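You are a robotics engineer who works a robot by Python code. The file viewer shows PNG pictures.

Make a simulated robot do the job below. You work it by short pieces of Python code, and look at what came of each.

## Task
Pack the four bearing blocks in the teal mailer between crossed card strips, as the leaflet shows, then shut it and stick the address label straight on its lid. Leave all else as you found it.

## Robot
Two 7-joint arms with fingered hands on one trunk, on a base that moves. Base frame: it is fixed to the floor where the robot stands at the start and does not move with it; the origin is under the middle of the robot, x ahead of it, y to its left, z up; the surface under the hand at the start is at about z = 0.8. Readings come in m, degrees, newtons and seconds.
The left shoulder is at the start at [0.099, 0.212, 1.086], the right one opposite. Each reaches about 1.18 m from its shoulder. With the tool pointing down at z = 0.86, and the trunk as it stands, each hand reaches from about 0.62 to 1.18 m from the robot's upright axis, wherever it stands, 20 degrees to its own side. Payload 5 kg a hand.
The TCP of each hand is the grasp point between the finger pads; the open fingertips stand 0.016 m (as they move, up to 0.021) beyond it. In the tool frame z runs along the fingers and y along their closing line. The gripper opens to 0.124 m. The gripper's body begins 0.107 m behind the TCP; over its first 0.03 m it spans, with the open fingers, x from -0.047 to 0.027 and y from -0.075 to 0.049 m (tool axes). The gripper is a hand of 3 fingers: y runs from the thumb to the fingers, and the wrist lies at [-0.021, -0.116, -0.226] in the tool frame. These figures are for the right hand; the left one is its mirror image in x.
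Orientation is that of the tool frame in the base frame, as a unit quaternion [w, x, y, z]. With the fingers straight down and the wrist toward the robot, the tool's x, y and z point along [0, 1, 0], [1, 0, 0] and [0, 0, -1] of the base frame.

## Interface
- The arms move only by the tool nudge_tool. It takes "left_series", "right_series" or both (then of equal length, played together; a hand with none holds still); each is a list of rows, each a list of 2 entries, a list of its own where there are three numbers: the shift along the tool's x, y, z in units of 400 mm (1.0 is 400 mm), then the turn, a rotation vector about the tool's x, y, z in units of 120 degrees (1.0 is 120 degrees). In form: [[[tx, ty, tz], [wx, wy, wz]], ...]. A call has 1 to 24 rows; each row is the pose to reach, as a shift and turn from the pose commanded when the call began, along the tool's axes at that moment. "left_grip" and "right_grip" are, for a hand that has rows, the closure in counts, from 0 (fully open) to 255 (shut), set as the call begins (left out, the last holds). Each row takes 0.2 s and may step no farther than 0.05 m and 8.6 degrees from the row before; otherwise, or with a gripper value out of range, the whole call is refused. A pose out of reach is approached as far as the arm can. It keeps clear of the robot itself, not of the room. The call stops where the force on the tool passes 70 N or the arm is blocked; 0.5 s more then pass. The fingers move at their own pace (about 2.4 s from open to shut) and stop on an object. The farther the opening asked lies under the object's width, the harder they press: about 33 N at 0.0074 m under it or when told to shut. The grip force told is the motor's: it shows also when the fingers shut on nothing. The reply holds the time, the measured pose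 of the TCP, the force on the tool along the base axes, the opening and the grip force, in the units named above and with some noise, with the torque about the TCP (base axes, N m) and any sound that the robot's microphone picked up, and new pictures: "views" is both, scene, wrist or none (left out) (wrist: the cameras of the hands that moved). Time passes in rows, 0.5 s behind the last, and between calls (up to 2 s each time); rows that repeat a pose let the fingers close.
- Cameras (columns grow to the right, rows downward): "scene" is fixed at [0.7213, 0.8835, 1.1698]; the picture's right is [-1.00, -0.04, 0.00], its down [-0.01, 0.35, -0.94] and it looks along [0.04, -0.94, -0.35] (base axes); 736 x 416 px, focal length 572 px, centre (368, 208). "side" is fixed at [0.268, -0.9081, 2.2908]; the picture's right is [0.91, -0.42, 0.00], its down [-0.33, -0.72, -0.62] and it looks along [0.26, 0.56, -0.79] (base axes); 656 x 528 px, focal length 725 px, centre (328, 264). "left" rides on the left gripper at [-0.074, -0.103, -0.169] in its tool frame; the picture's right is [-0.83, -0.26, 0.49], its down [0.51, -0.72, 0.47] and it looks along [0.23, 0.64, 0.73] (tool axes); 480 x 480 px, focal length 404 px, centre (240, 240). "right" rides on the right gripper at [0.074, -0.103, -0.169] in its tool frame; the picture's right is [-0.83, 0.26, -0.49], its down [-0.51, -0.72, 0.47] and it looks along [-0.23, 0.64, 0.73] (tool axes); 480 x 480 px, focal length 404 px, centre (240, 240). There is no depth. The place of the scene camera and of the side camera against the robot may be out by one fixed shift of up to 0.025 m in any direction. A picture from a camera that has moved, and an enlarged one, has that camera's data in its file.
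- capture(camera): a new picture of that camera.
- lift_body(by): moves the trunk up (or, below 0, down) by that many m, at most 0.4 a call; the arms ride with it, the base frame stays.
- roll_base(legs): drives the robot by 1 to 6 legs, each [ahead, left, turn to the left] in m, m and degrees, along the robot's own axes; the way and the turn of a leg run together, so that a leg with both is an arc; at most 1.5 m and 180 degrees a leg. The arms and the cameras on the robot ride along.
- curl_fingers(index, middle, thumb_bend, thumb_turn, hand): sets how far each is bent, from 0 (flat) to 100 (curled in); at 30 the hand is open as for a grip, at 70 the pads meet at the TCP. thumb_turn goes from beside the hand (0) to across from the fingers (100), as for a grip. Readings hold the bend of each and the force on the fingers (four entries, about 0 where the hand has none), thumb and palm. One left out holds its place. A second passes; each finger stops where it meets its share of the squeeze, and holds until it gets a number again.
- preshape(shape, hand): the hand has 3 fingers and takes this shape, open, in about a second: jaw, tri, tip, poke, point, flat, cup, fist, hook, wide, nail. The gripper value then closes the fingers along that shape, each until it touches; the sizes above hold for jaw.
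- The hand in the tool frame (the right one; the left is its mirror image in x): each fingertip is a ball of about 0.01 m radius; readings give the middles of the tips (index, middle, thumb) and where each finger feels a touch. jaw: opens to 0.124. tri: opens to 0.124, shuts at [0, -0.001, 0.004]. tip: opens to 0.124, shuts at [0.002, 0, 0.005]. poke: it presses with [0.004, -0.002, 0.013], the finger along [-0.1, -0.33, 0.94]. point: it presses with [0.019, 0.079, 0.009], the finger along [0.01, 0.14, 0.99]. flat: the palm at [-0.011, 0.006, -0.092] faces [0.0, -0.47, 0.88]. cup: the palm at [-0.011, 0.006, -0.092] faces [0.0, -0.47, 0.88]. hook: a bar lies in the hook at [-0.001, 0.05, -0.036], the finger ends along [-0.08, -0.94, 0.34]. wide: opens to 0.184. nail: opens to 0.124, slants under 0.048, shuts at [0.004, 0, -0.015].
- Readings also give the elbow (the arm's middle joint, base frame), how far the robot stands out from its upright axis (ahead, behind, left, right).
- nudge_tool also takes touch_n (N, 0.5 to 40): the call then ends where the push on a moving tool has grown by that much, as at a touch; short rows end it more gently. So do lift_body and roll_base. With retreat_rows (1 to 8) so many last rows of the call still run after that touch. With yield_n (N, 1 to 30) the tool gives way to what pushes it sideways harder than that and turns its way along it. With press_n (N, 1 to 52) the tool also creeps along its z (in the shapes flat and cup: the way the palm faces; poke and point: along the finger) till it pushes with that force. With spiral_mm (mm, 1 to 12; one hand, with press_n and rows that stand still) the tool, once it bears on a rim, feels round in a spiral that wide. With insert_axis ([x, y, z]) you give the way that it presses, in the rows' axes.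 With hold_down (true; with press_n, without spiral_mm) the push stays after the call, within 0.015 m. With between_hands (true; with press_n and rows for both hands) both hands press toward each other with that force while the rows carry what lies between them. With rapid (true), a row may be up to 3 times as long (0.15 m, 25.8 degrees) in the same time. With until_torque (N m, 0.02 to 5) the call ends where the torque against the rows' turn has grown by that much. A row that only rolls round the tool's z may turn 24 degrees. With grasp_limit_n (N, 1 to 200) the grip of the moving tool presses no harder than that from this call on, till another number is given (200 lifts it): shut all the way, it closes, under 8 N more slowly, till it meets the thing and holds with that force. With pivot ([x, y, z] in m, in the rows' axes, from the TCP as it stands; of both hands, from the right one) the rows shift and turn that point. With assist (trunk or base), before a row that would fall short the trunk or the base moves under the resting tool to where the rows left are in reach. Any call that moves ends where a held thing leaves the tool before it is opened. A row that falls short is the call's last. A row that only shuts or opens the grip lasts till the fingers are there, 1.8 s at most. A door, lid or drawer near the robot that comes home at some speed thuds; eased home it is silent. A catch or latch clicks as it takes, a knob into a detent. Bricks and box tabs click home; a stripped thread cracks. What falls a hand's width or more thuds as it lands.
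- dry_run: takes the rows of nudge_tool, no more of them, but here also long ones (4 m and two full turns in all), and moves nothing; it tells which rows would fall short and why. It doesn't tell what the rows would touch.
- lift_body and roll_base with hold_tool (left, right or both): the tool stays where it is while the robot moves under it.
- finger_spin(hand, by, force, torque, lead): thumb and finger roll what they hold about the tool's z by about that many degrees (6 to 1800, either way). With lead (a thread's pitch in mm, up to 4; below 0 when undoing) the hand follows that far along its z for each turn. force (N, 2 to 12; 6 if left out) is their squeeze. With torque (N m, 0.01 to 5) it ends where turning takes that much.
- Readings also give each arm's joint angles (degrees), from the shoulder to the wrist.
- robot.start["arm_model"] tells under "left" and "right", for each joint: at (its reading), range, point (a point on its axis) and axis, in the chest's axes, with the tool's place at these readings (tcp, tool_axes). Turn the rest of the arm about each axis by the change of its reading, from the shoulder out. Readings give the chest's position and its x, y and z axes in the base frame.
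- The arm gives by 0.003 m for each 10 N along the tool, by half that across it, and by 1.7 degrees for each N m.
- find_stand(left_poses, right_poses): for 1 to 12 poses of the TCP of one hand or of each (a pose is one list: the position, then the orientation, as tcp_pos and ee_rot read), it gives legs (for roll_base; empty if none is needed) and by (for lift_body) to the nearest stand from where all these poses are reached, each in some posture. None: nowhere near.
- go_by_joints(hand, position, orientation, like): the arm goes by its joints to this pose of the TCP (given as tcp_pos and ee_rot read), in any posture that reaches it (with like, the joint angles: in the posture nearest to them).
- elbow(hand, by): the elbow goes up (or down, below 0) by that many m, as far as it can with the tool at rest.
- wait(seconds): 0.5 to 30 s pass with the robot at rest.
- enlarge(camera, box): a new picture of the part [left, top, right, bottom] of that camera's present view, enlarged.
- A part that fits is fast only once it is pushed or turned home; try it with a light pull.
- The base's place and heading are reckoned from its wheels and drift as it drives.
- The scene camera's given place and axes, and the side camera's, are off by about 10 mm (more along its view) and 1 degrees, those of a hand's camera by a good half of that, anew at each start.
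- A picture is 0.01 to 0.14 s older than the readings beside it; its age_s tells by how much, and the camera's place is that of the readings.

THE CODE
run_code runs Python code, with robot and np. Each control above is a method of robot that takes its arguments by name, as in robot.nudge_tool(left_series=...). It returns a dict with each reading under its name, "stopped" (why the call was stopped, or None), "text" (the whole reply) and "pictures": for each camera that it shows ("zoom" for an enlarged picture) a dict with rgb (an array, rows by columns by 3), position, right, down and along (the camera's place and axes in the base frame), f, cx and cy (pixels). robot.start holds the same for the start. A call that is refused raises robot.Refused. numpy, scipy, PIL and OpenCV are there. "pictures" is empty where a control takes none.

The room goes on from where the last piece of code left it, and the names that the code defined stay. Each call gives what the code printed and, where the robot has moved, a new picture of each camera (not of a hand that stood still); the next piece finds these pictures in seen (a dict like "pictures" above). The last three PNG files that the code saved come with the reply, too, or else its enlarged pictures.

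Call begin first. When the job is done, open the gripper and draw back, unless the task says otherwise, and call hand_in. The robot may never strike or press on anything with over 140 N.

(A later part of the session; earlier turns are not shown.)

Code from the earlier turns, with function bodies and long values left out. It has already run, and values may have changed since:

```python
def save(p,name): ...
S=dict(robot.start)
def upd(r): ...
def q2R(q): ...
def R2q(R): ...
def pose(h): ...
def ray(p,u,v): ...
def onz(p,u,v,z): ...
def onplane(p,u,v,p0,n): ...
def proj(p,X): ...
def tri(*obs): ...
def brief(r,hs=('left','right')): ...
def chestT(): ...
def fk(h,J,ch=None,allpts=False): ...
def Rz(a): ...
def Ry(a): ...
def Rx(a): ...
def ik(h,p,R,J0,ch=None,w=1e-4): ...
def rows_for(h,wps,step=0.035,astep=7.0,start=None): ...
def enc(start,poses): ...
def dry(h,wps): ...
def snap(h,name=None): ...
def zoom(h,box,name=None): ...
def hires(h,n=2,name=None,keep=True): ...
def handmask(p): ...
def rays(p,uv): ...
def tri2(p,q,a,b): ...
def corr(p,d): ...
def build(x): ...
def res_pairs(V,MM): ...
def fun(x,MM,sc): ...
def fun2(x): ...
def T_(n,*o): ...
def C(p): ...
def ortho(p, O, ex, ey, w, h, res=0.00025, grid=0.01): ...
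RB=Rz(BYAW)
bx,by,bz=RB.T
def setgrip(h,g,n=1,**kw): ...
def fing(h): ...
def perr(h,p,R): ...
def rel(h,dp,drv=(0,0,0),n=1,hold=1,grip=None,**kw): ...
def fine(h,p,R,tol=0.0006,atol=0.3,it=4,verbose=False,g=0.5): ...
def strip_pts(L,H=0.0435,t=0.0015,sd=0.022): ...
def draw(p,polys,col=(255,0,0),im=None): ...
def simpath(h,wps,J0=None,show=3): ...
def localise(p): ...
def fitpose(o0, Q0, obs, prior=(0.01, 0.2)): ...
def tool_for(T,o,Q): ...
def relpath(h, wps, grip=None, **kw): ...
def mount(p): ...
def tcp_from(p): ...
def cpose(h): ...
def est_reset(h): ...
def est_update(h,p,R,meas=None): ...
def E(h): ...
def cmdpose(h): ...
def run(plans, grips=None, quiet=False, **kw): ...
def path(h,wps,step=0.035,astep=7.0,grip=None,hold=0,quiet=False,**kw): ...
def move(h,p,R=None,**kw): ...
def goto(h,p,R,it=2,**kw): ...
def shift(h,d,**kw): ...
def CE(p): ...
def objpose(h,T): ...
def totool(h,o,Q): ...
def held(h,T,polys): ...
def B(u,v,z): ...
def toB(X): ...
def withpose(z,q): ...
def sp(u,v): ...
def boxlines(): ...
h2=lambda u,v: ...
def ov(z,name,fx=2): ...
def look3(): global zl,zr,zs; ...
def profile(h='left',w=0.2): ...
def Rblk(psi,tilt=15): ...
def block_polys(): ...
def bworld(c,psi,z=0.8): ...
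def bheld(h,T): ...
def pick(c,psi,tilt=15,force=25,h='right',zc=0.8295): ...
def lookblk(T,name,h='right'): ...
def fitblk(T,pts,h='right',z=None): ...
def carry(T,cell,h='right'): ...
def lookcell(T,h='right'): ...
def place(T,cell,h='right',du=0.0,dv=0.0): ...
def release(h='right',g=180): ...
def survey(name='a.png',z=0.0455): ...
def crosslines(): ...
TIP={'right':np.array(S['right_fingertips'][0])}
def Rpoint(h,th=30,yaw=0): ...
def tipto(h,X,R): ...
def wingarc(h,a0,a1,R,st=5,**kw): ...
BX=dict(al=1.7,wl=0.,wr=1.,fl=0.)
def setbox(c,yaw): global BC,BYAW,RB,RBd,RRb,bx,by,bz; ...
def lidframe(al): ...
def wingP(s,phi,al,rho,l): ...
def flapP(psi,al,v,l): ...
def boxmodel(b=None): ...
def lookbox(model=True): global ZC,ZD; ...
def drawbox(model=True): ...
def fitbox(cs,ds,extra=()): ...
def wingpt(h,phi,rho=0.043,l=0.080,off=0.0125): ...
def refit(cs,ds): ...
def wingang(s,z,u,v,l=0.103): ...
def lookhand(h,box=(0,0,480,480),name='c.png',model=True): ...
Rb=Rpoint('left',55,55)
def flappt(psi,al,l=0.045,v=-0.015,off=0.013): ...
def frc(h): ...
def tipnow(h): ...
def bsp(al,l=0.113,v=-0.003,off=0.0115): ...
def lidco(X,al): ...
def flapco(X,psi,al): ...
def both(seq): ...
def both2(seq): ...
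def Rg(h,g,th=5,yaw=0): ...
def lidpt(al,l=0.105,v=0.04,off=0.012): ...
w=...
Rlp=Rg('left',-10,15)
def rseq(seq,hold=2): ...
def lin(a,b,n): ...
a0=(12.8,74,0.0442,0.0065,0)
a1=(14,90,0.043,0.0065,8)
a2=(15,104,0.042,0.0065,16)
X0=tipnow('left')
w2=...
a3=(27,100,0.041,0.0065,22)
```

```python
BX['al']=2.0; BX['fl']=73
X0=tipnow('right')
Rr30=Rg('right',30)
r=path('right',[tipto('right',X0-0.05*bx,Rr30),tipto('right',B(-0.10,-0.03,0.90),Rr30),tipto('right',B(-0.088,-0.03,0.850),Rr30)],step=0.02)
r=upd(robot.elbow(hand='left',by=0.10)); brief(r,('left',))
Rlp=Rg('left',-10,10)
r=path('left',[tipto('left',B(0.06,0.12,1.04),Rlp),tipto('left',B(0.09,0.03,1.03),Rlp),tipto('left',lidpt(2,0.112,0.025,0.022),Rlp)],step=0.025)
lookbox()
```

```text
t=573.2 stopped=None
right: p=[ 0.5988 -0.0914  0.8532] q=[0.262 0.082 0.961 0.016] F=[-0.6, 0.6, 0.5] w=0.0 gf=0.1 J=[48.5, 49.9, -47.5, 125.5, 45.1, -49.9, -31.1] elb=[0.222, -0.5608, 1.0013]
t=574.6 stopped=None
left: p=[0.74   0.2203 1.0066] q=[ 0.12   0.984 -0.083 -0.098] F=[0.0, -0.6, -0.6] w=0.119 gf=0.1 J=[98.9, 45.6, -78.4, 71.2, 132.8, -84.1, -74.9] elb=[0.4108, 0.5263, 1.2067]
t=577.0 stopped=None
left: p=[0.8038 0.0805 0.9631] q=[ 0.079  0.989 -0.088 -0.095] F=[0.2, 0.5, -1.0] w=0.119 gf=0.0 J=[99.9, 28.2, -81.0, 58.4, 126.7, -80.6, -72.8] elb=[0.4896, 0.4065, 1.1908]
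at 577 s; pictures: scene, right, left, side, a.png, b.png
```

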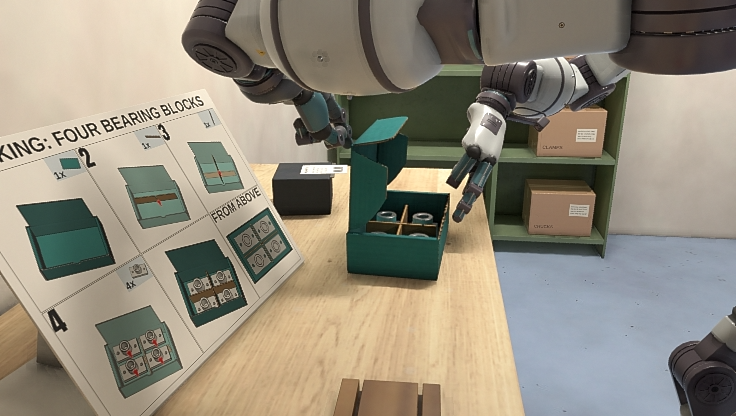

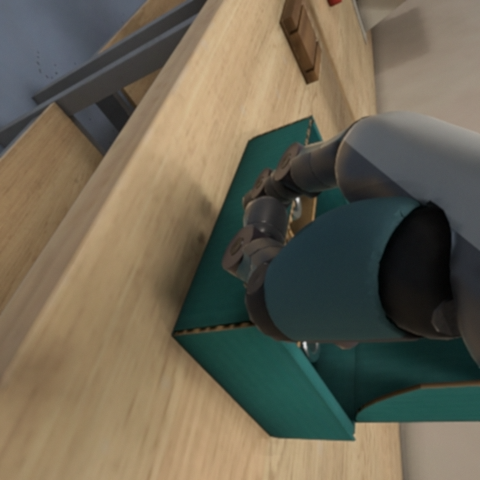

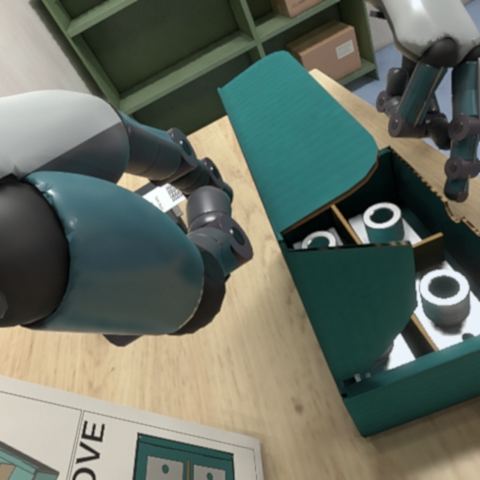

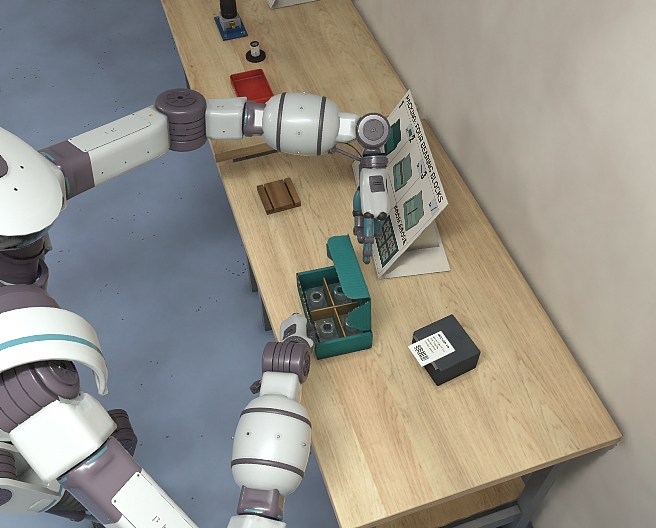

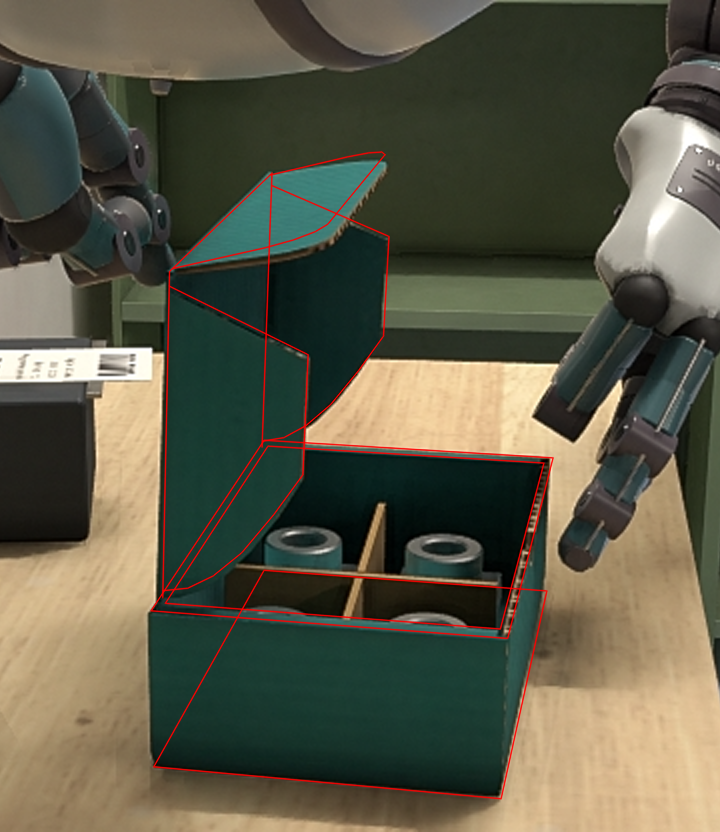

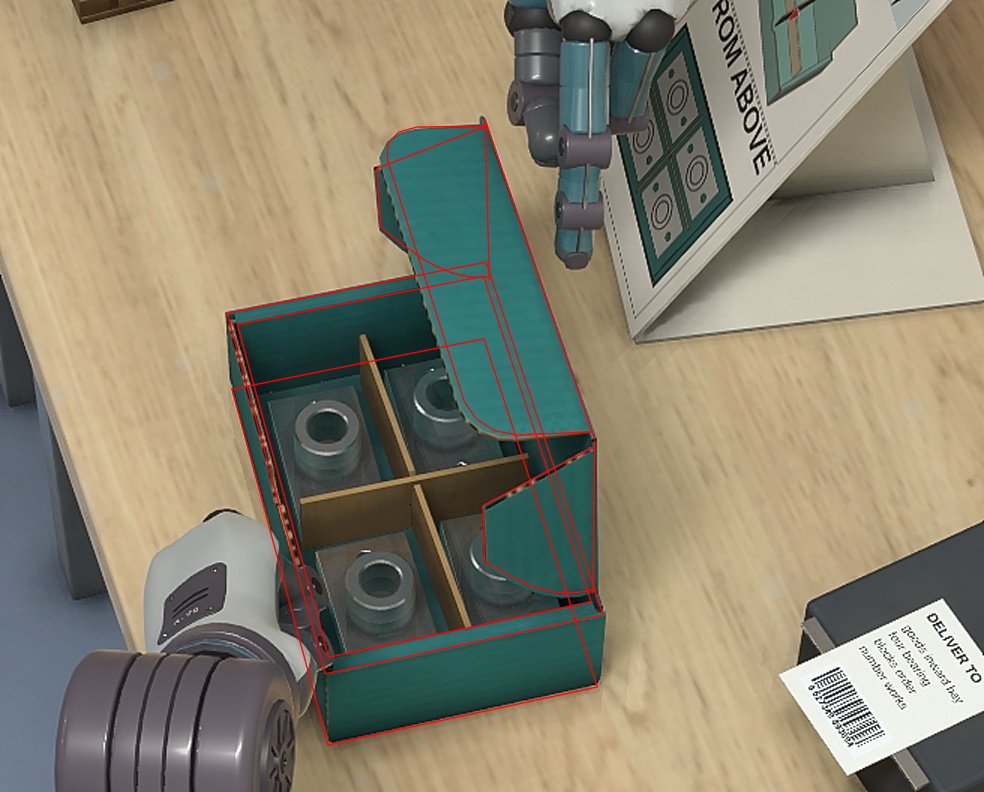

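```python
BX['fl']=79
r=path('right',[tipto('right',B(-0.0780,0.005,0.842),Rr30)],step=0.012)
def snd(r): return [l for l in r['text'].split('\n') if 'sound' in l or 'hear' in l or 'click' in l]
def lseq(seq,hold=2,v=0.02,**kw):
    ps=[tipto('left',lidpt(al,l,v,off),Rlp) for al,l,off in seq]
    r=run({'left':ps+[ps[-1]]*hold},quiet=True,**kw)
    print(np.round(seq[-1],4),'L',frc('left'),S['left_finger forces'],'R',S['right_finger forces'],r['stopped'],snd(r))
lseq(lin((2,0.112,0.022),(2,0.112,0.011),2)+lin((2,0.112,0.011),(12,0.111,0.010),5))
lseq(lin((12,0.111,0.010),(22,0.110,0.010),5))
lseq(lin((22,0.110,0.010),(32,0.109,0.010),5))
BX['al']=32
lookbox()
```

```text
t=578.3 stopped=None
right: p=[ 0.6138 -0.0582  0.8467] q=[0.262 0.083 0.961 0.014] F=[-0.5, -0.2, 0.6] w=0.0 gf=0.1 J=[50.3, 44.7, -49.0, 122.8, 42.4, -52.2, -30.5] elb=[0.2463, -0.5263, 0.9788]
[12.     0.111  0.01 ] L [ 1.0198 -0.0051 -0.7   ] [1.1, 0.0, 0.0, 0.0, 0.0, 0.0] R [0.0, 0.0, 0.0, 0.0, 0.0, 0.1] None []
[22.    0.11  0.01] L [1.9223 0.0689 0.4   ] [1.9, 0.1, 0.0, 0.0, 0.1, 0.0] R [0.1, 0.0, 0.1, 0.0, 0.0, 0.0] None []
[32.     0.109  0.01 ] L [1.2951 0.1504 1.1   ] [1.7, 0.0, 0.1, 0.0, 0.0, 0.1] R [0.0, 0.0, 0.0, 0.0, 0.0, 0.0] None []
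at 584 s; pictures: scene, right, left, side, a.png, b.png
```

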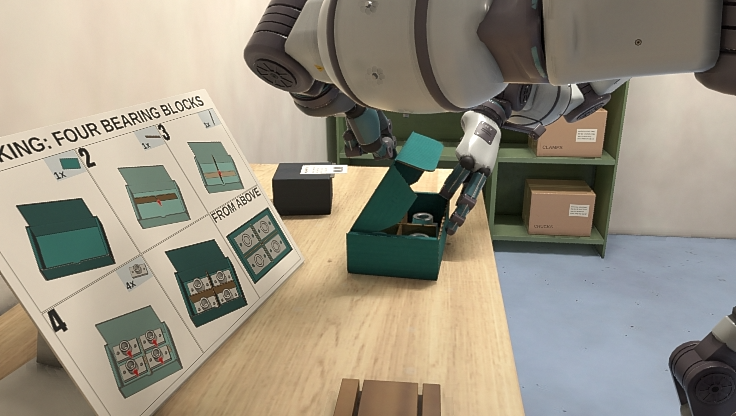

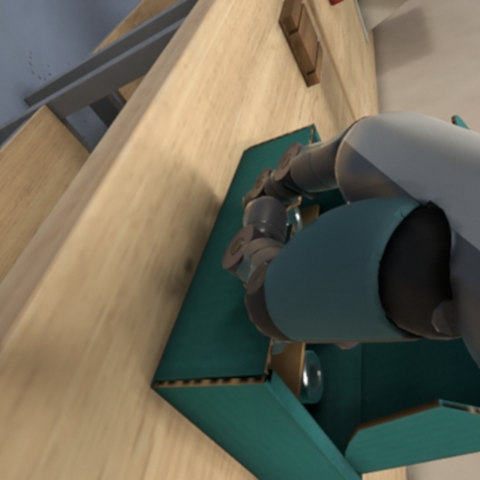

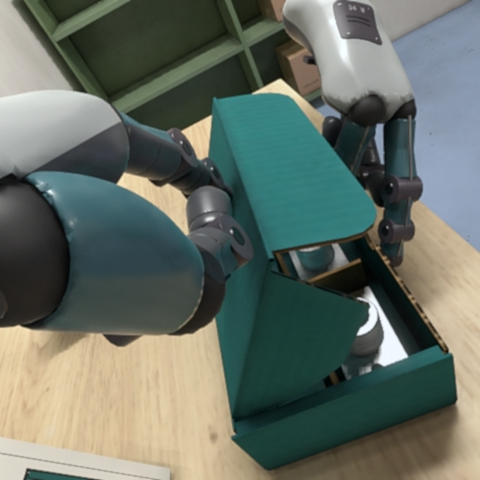

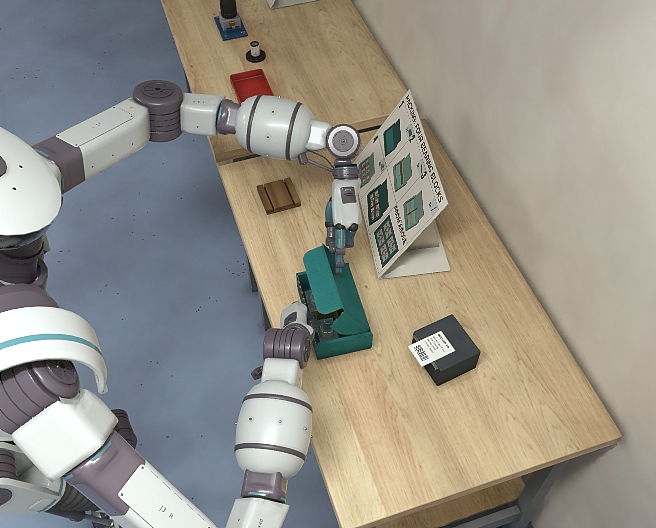

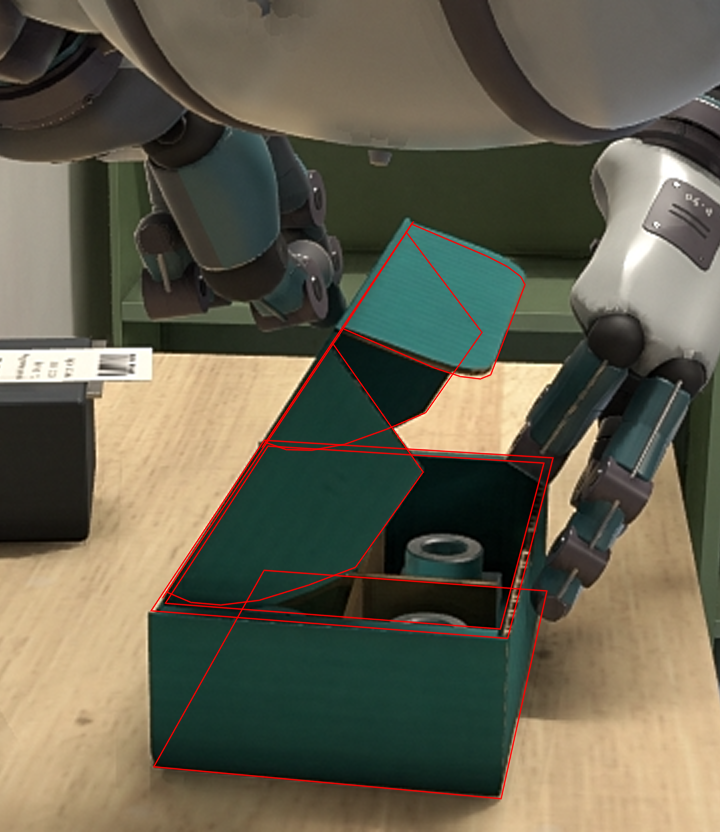

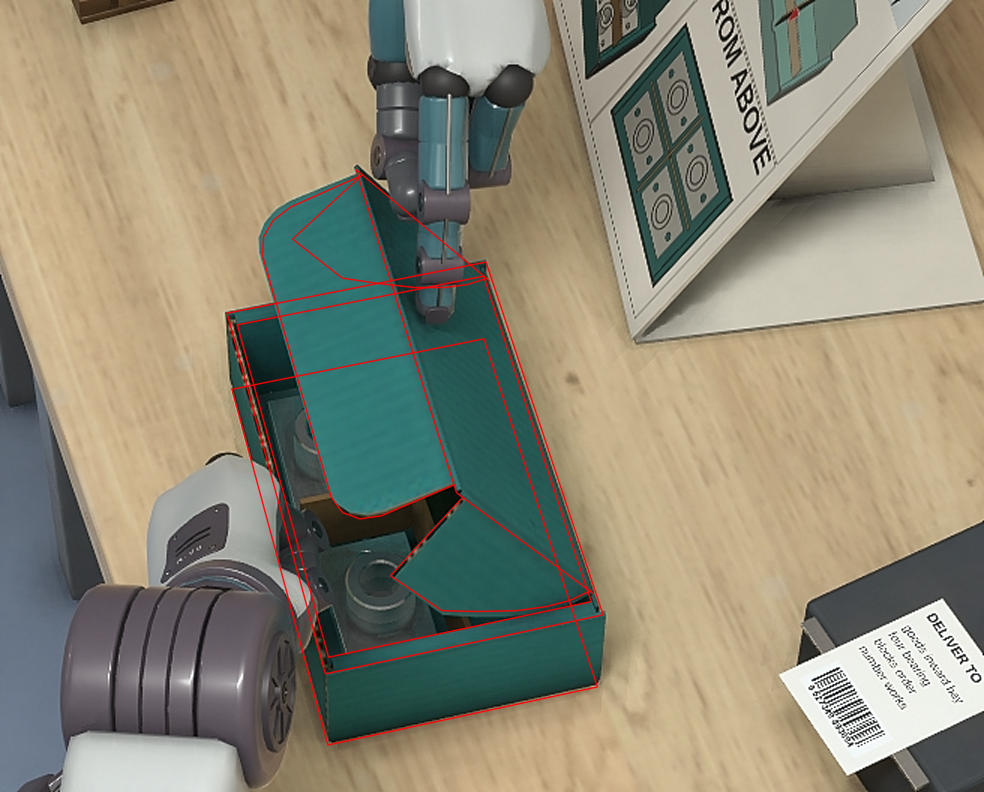

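```python
r=path('right',[tipto('right',B(-0.11,-0.01,0.85),Rr30),tipto('right',B(-0.135,-0.025,0.895),Rr30)],step=0.02)
lseq(lin((32,0.109,0.010),(42,0.108,0.0097),5))
lseq(lin((42,0.108,0.0097),(51,0.107,0.0094),5))
lseq(lin((51,0.107,0.0094),(60,0.106,0.009),5))
BX['al']=60
lookbox(); lookhand('left')
```

```text
t=585.5 stopped=None
right: p=[ 0.553  -0.0775  0.8997] q=[0.262 0.083 0.961 0.015] F=[0.7, -0.7, -1.1] w=0.0 gf=0.0 J=[47.9, 50.7, -46.0, 134.1, 42.3, -56.1, -24.9] elb=[0.2174, -0.5655, 1.0059]
[42.      0.108   0.0097] L [ 1.8981 -0.8528  1.6   ] [2.2, 0.0, 0.1, 0.1, 0.1, 0.0] R [0.0, 0.1, 0.0, 0.1, 0.0, 0.0] None []
[51.      0.107   0.0094] L [ 1.7617 -0.6756  1.3   ] [2.2, 0.1, 0.0, 0.0, 0.0, 0.1] R [0.1, 0.0, 0.0, 0.0, 0.0, 0.0] None []
[60.     0.106  0.009] L [ 0.4309 -0.1198  2.1   ] [2.2, 0.1, 0.0, 0.0, 0.0, 0.0] R [0.0, 0.0, 0.0, 0.0, 0.1, 0.0] None []
at 590 s; pictures: scene, right, left, side, a.png, b.png, c.png
```

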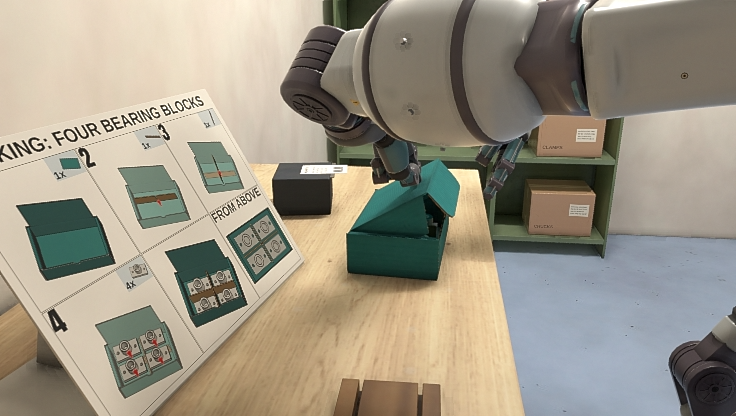

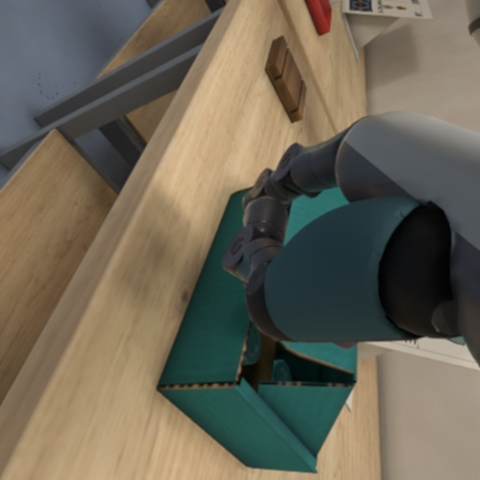

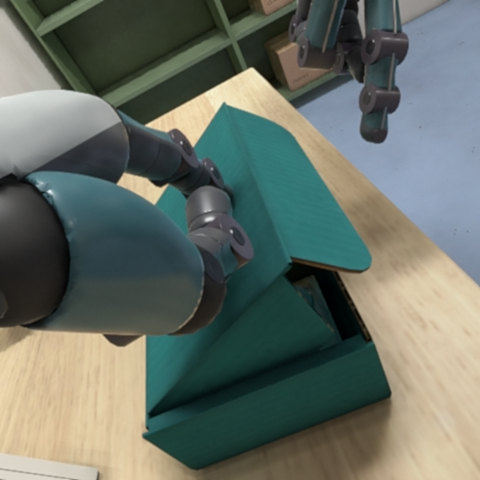

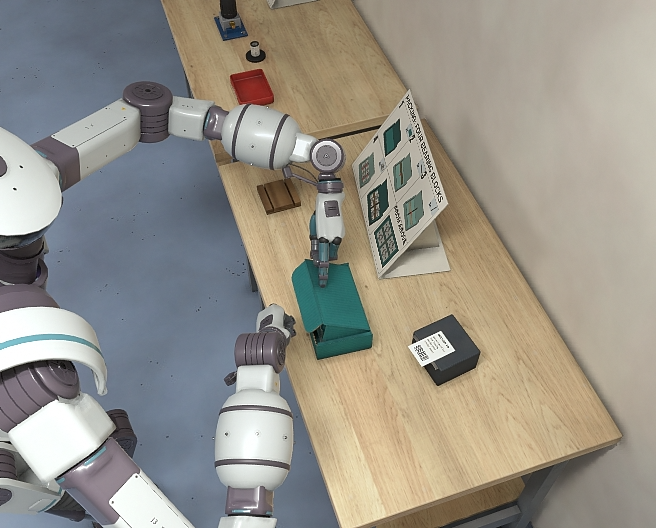

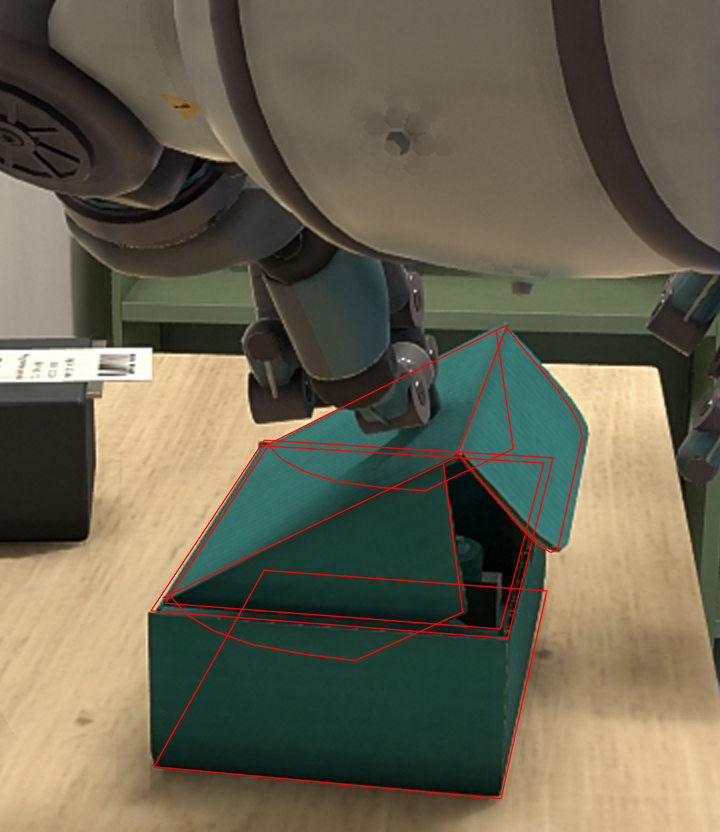

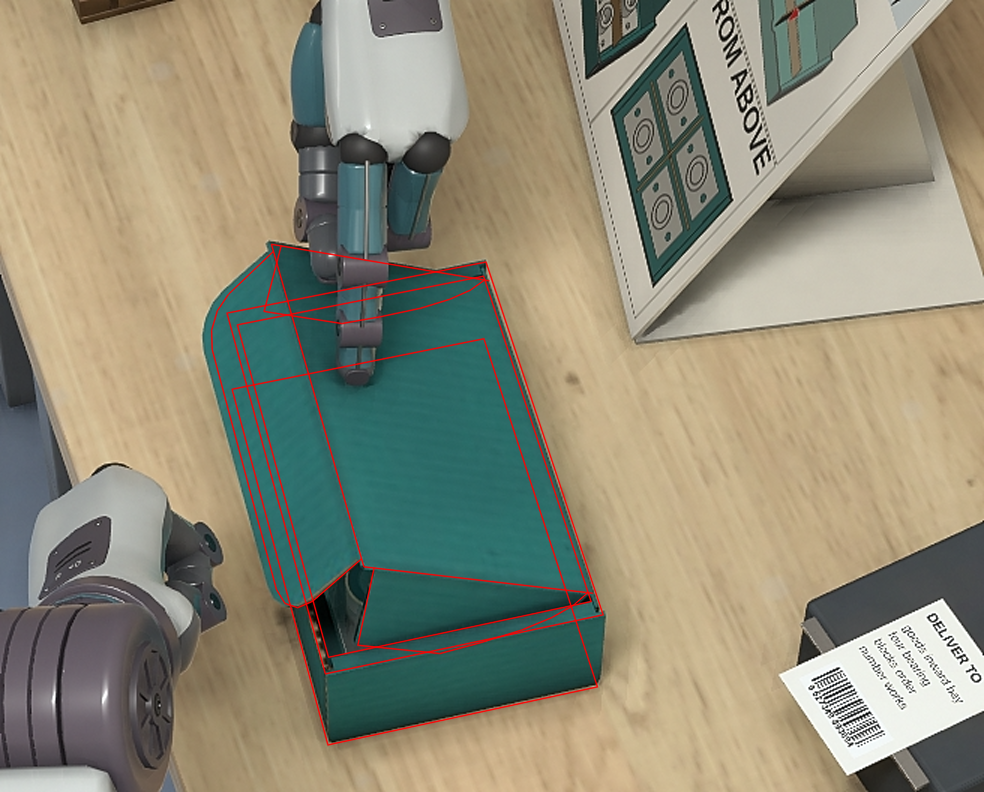

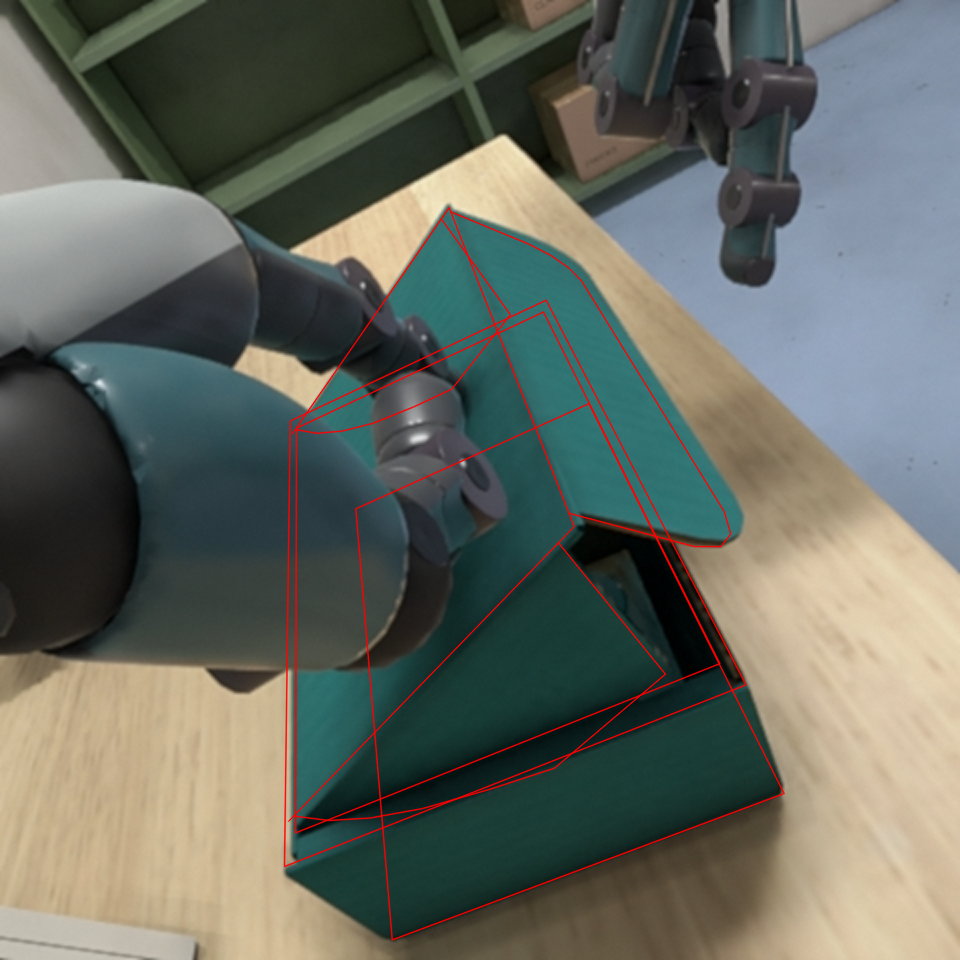

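```python
lseq(lin((60,0.106,0.009),(63,0.106,0.009),2),hold=0)
BX['al']=63
def rseq(seq,hold=2,v=-0.018):
    ps=[tipto('right',flappt(psi,al,l,v,off),Rg('right',g)) for al,psi,l,off,g in seq]
    r=run({'right':ps+[ps[-1]]*hold},quiet=True)
    print(np.round(seq[-1],4),'R',frc('right'),S['right_finger forces'],'L',S['left_finger forces'],r['stopped'],snd(r))
r=path('right',[tipto('right',flappt(77,63,0.040,-0.018,0.02),Rr30)],step=0.015)
rseq(lin((63,77,0.040,0.02,30),(63,77,0.040,0.010,30),2)+lin((63,77,0.040,0.010,30),(63,88,0.0395,0.008,30),5))
rseq(lin((63,88,0.0395,0.008,30),(63,98,0.039,0.0065,30),5))
BX['fl']=98
lookbox(); lookhand('left')
```

```text
[63.     0.106  0.009] L [0.0625 0.7253 1.7   ] [1.8, 0.2, 0.0, 0.1, 0.0, 0.1] R [0.1, 0.0, 0.0, 0.0, 0.0, 0.0] None []
t=592.1 stopped=None
right: p=[ 0.5975 -0.0788  0.9108] q=[0.261 0.082 0.962 0.019] F=[-0.2, 0.2, -0.2] w=0.0 gf=0.0 J=[52.5, 49.1, -45.7, 129.1, 47.7, -55.9, -28.2] elb=[0.2485, -0.5559, 1.0089]
[63.     88.      0.0395  0.008  30.    ] R [-1.2543  0.1632  0.4   ] [1.9, 0.0, 0.0, 0.1, 0.0, 0.1] L [0.8, 0.1, 0.0, 0.0, 0.0, 0.0] None []
[63.     98.      0.039   0.0065 30.    ] R [-2.7101 -0.7317  2.1   ] [2.8, 0.0, 0.0, 0.0, 0.0, 0.1] L [0.1, 0.0, 0.1, 0.1, 0.0, 0.0] None []
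at 596 s; pictures: scene, right, left, side, a.png, b.png, c.png
```

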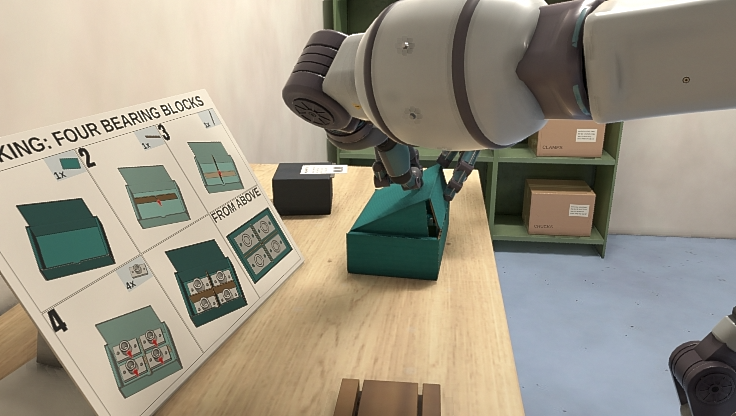

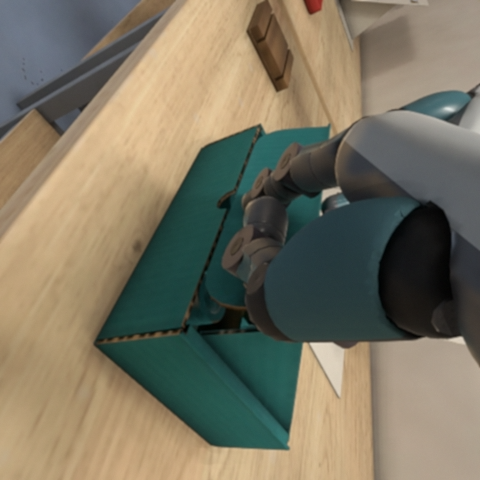

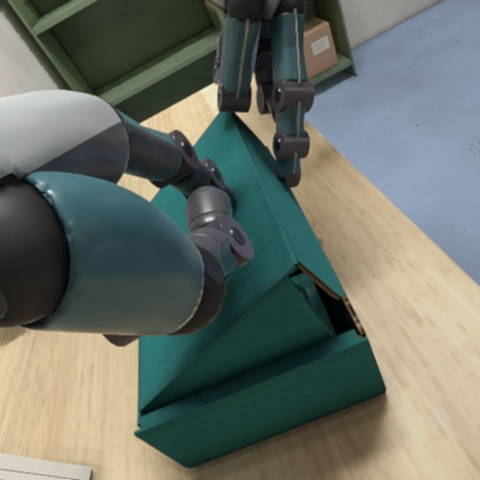

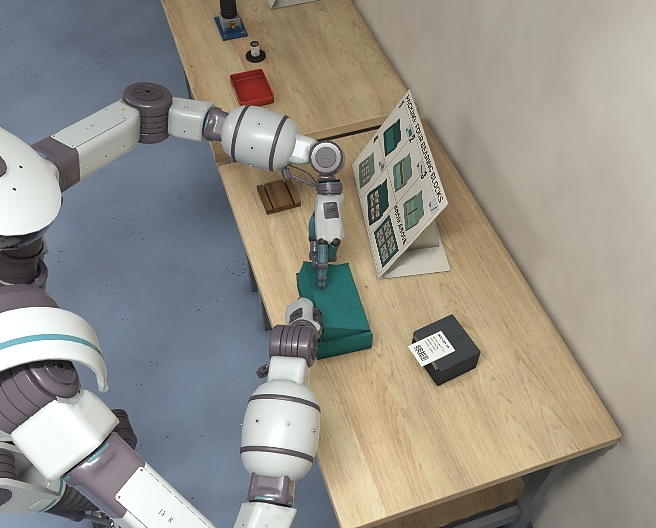

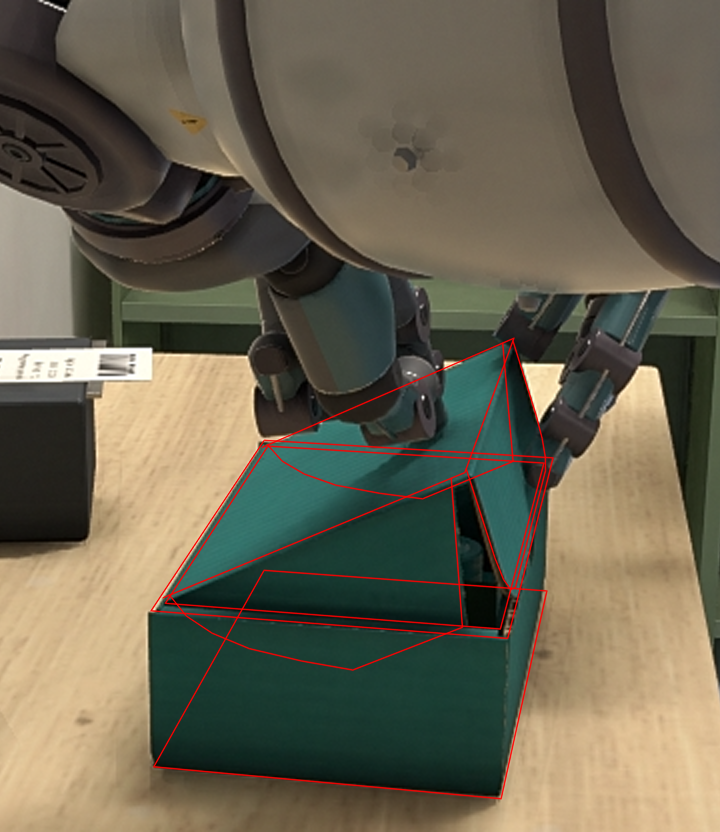

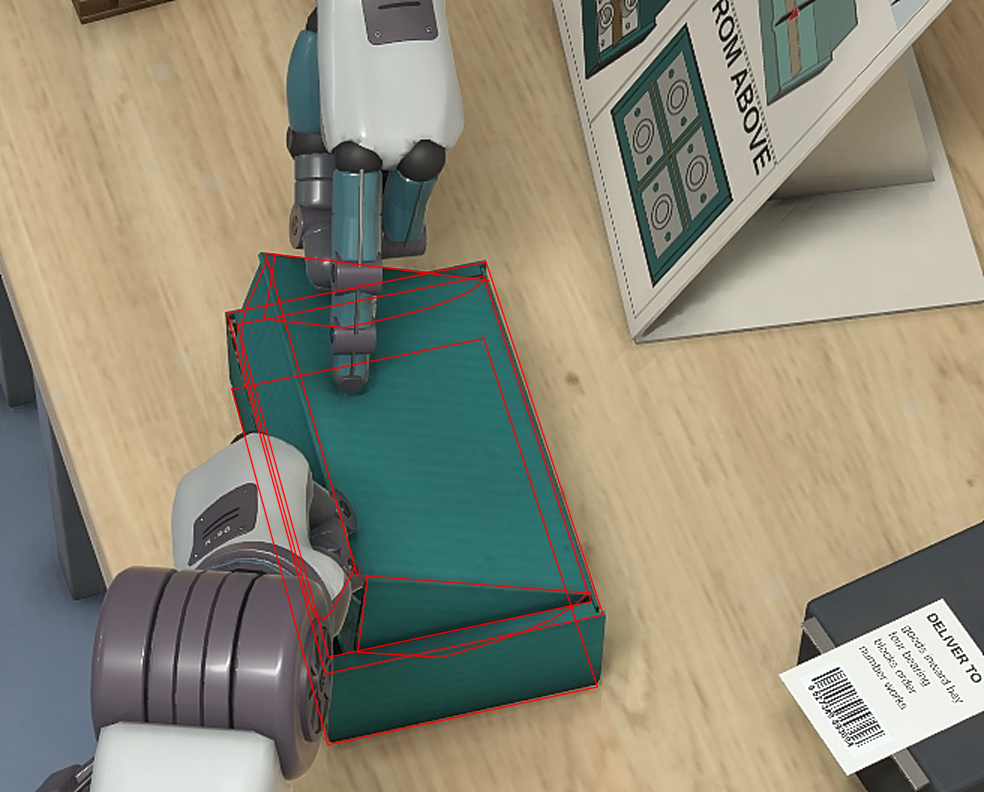

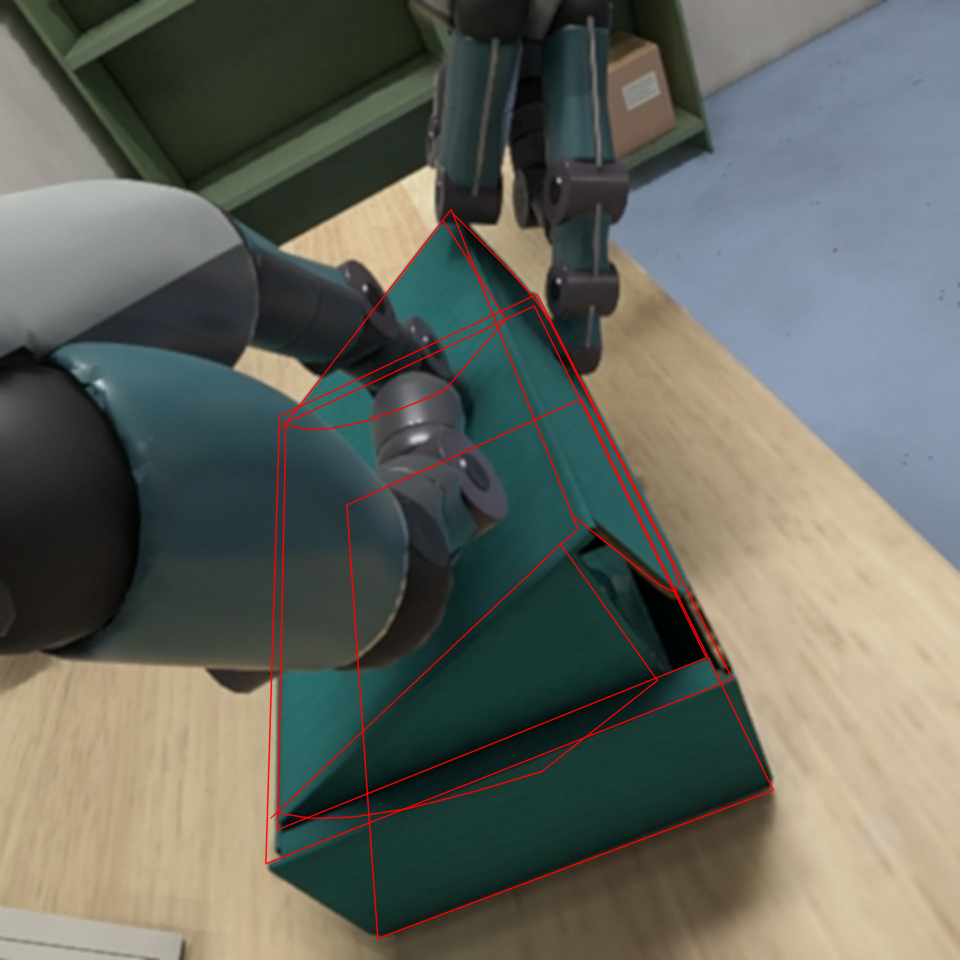

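```python
rseq(lin((63,98,0.039,0.0065,30),(63,105,0.0385,0.0058,30),5))
BX['fl']=104.5; BX['al']=64
lookbox(); z=lookhand('left',(240,140,420,360),'c.png')
z2=ov(CE(zoom('scene',[400,160,480,260])),'',1); save(z2['rgb'],'b.png')
```

```text
[ 63.     105.       0.0385   0.0058  30.    ] R [-2.7075 -0.2218  1.2   ] [2.7, 0.1, 0.0, 0.1, 0.0, 0.0] L [0.6, 0.1, 0.0, 0.0, 0.0, 0.0] None []
at 597 s; pictures: scene, right, side, a.png, c.png, b.png
```

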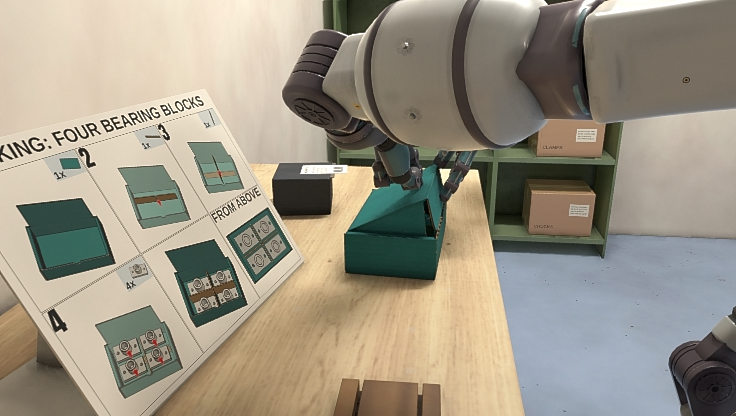

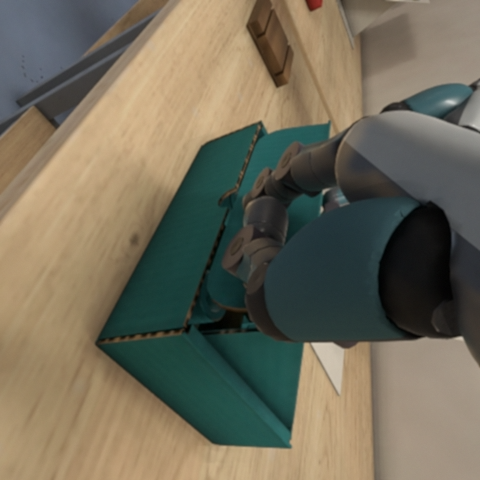

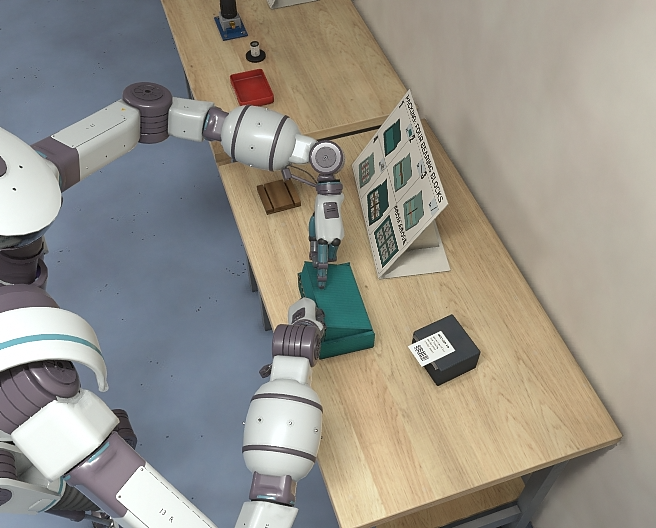

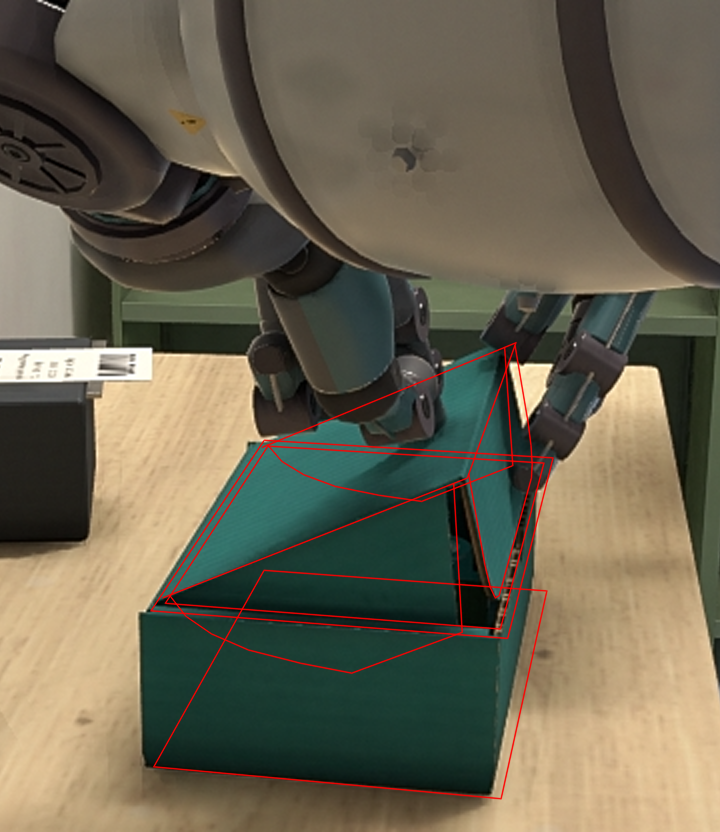

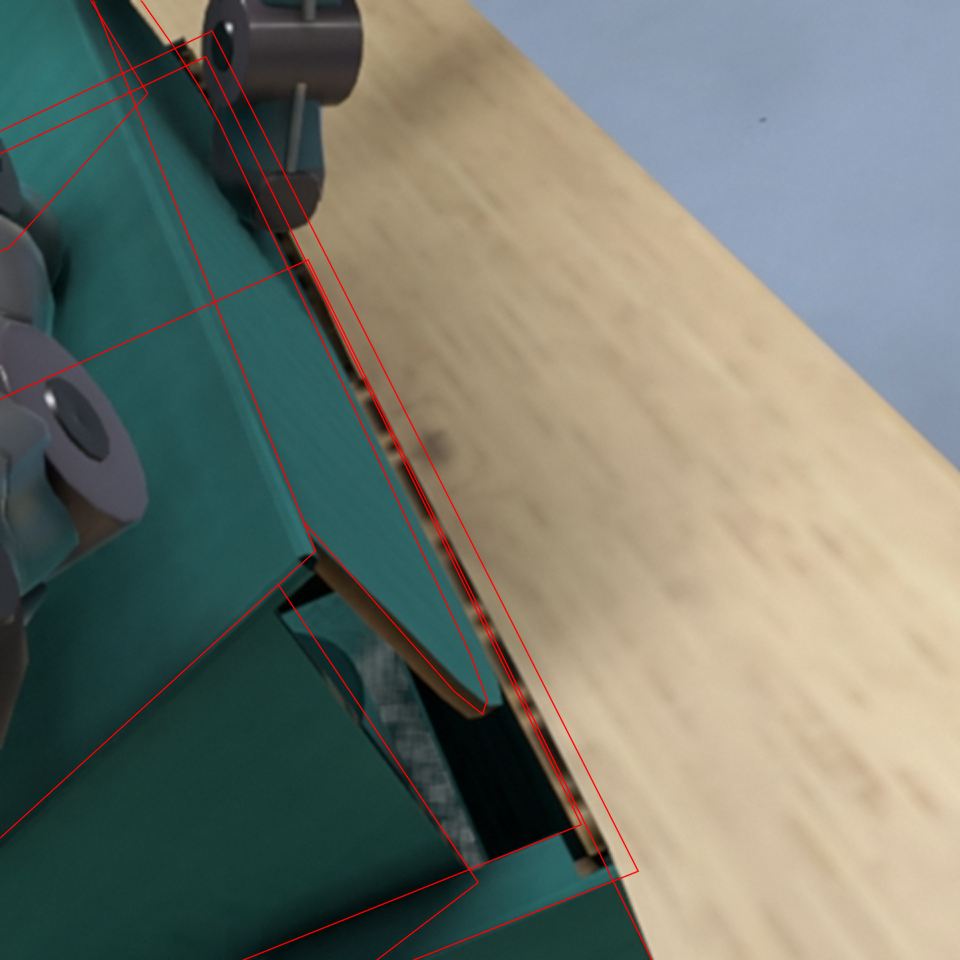

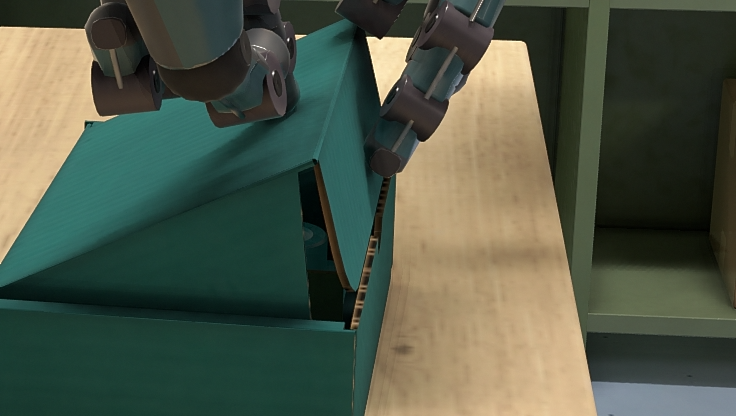

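```python
print('cam in box',toB(z['position']))
lookbox(False)
refit(dict(TBL=(140,613),BFL=(492,795),BBL=(144,765),TFL=(496,638)),dict())
print(toB(tipnow('left')),toB(tipnow('right')))
for al in (64,65,66): print(al,lidco(tipnow('left'),al),flapco(tipnow('right'),101,al))
BX['al']=65;BX['fl']=101
drawbox(True); z=lookhand('left',(240,140,420,360),'c.png')
```

```text
cam in box [-0.0557  0.2227  1.0535]
box [  0.6899  -0.0002 -10.1778] was [0.6845 0.0011] -11.024022776161853 [ 0.2 -0.8 -0.4  0.5 -0.2  0.7  0.4 -0.6]
[-0.0289  0.0207  0.9223] [-0.0679 -0.0166  0.8885]
64 [0.1098 0.0207 0.0085] [ 0.038  -0.0166  0.0089]
65 [0.1096 0.0207 0.0104] [ 0.0356 -0.0166  0.0091]
66 [0.1094 0.0207 0.0123] [ 0.0332 -0.0166  0.0093]
at 597 s; pictures: a.png, b.png, c.png
```

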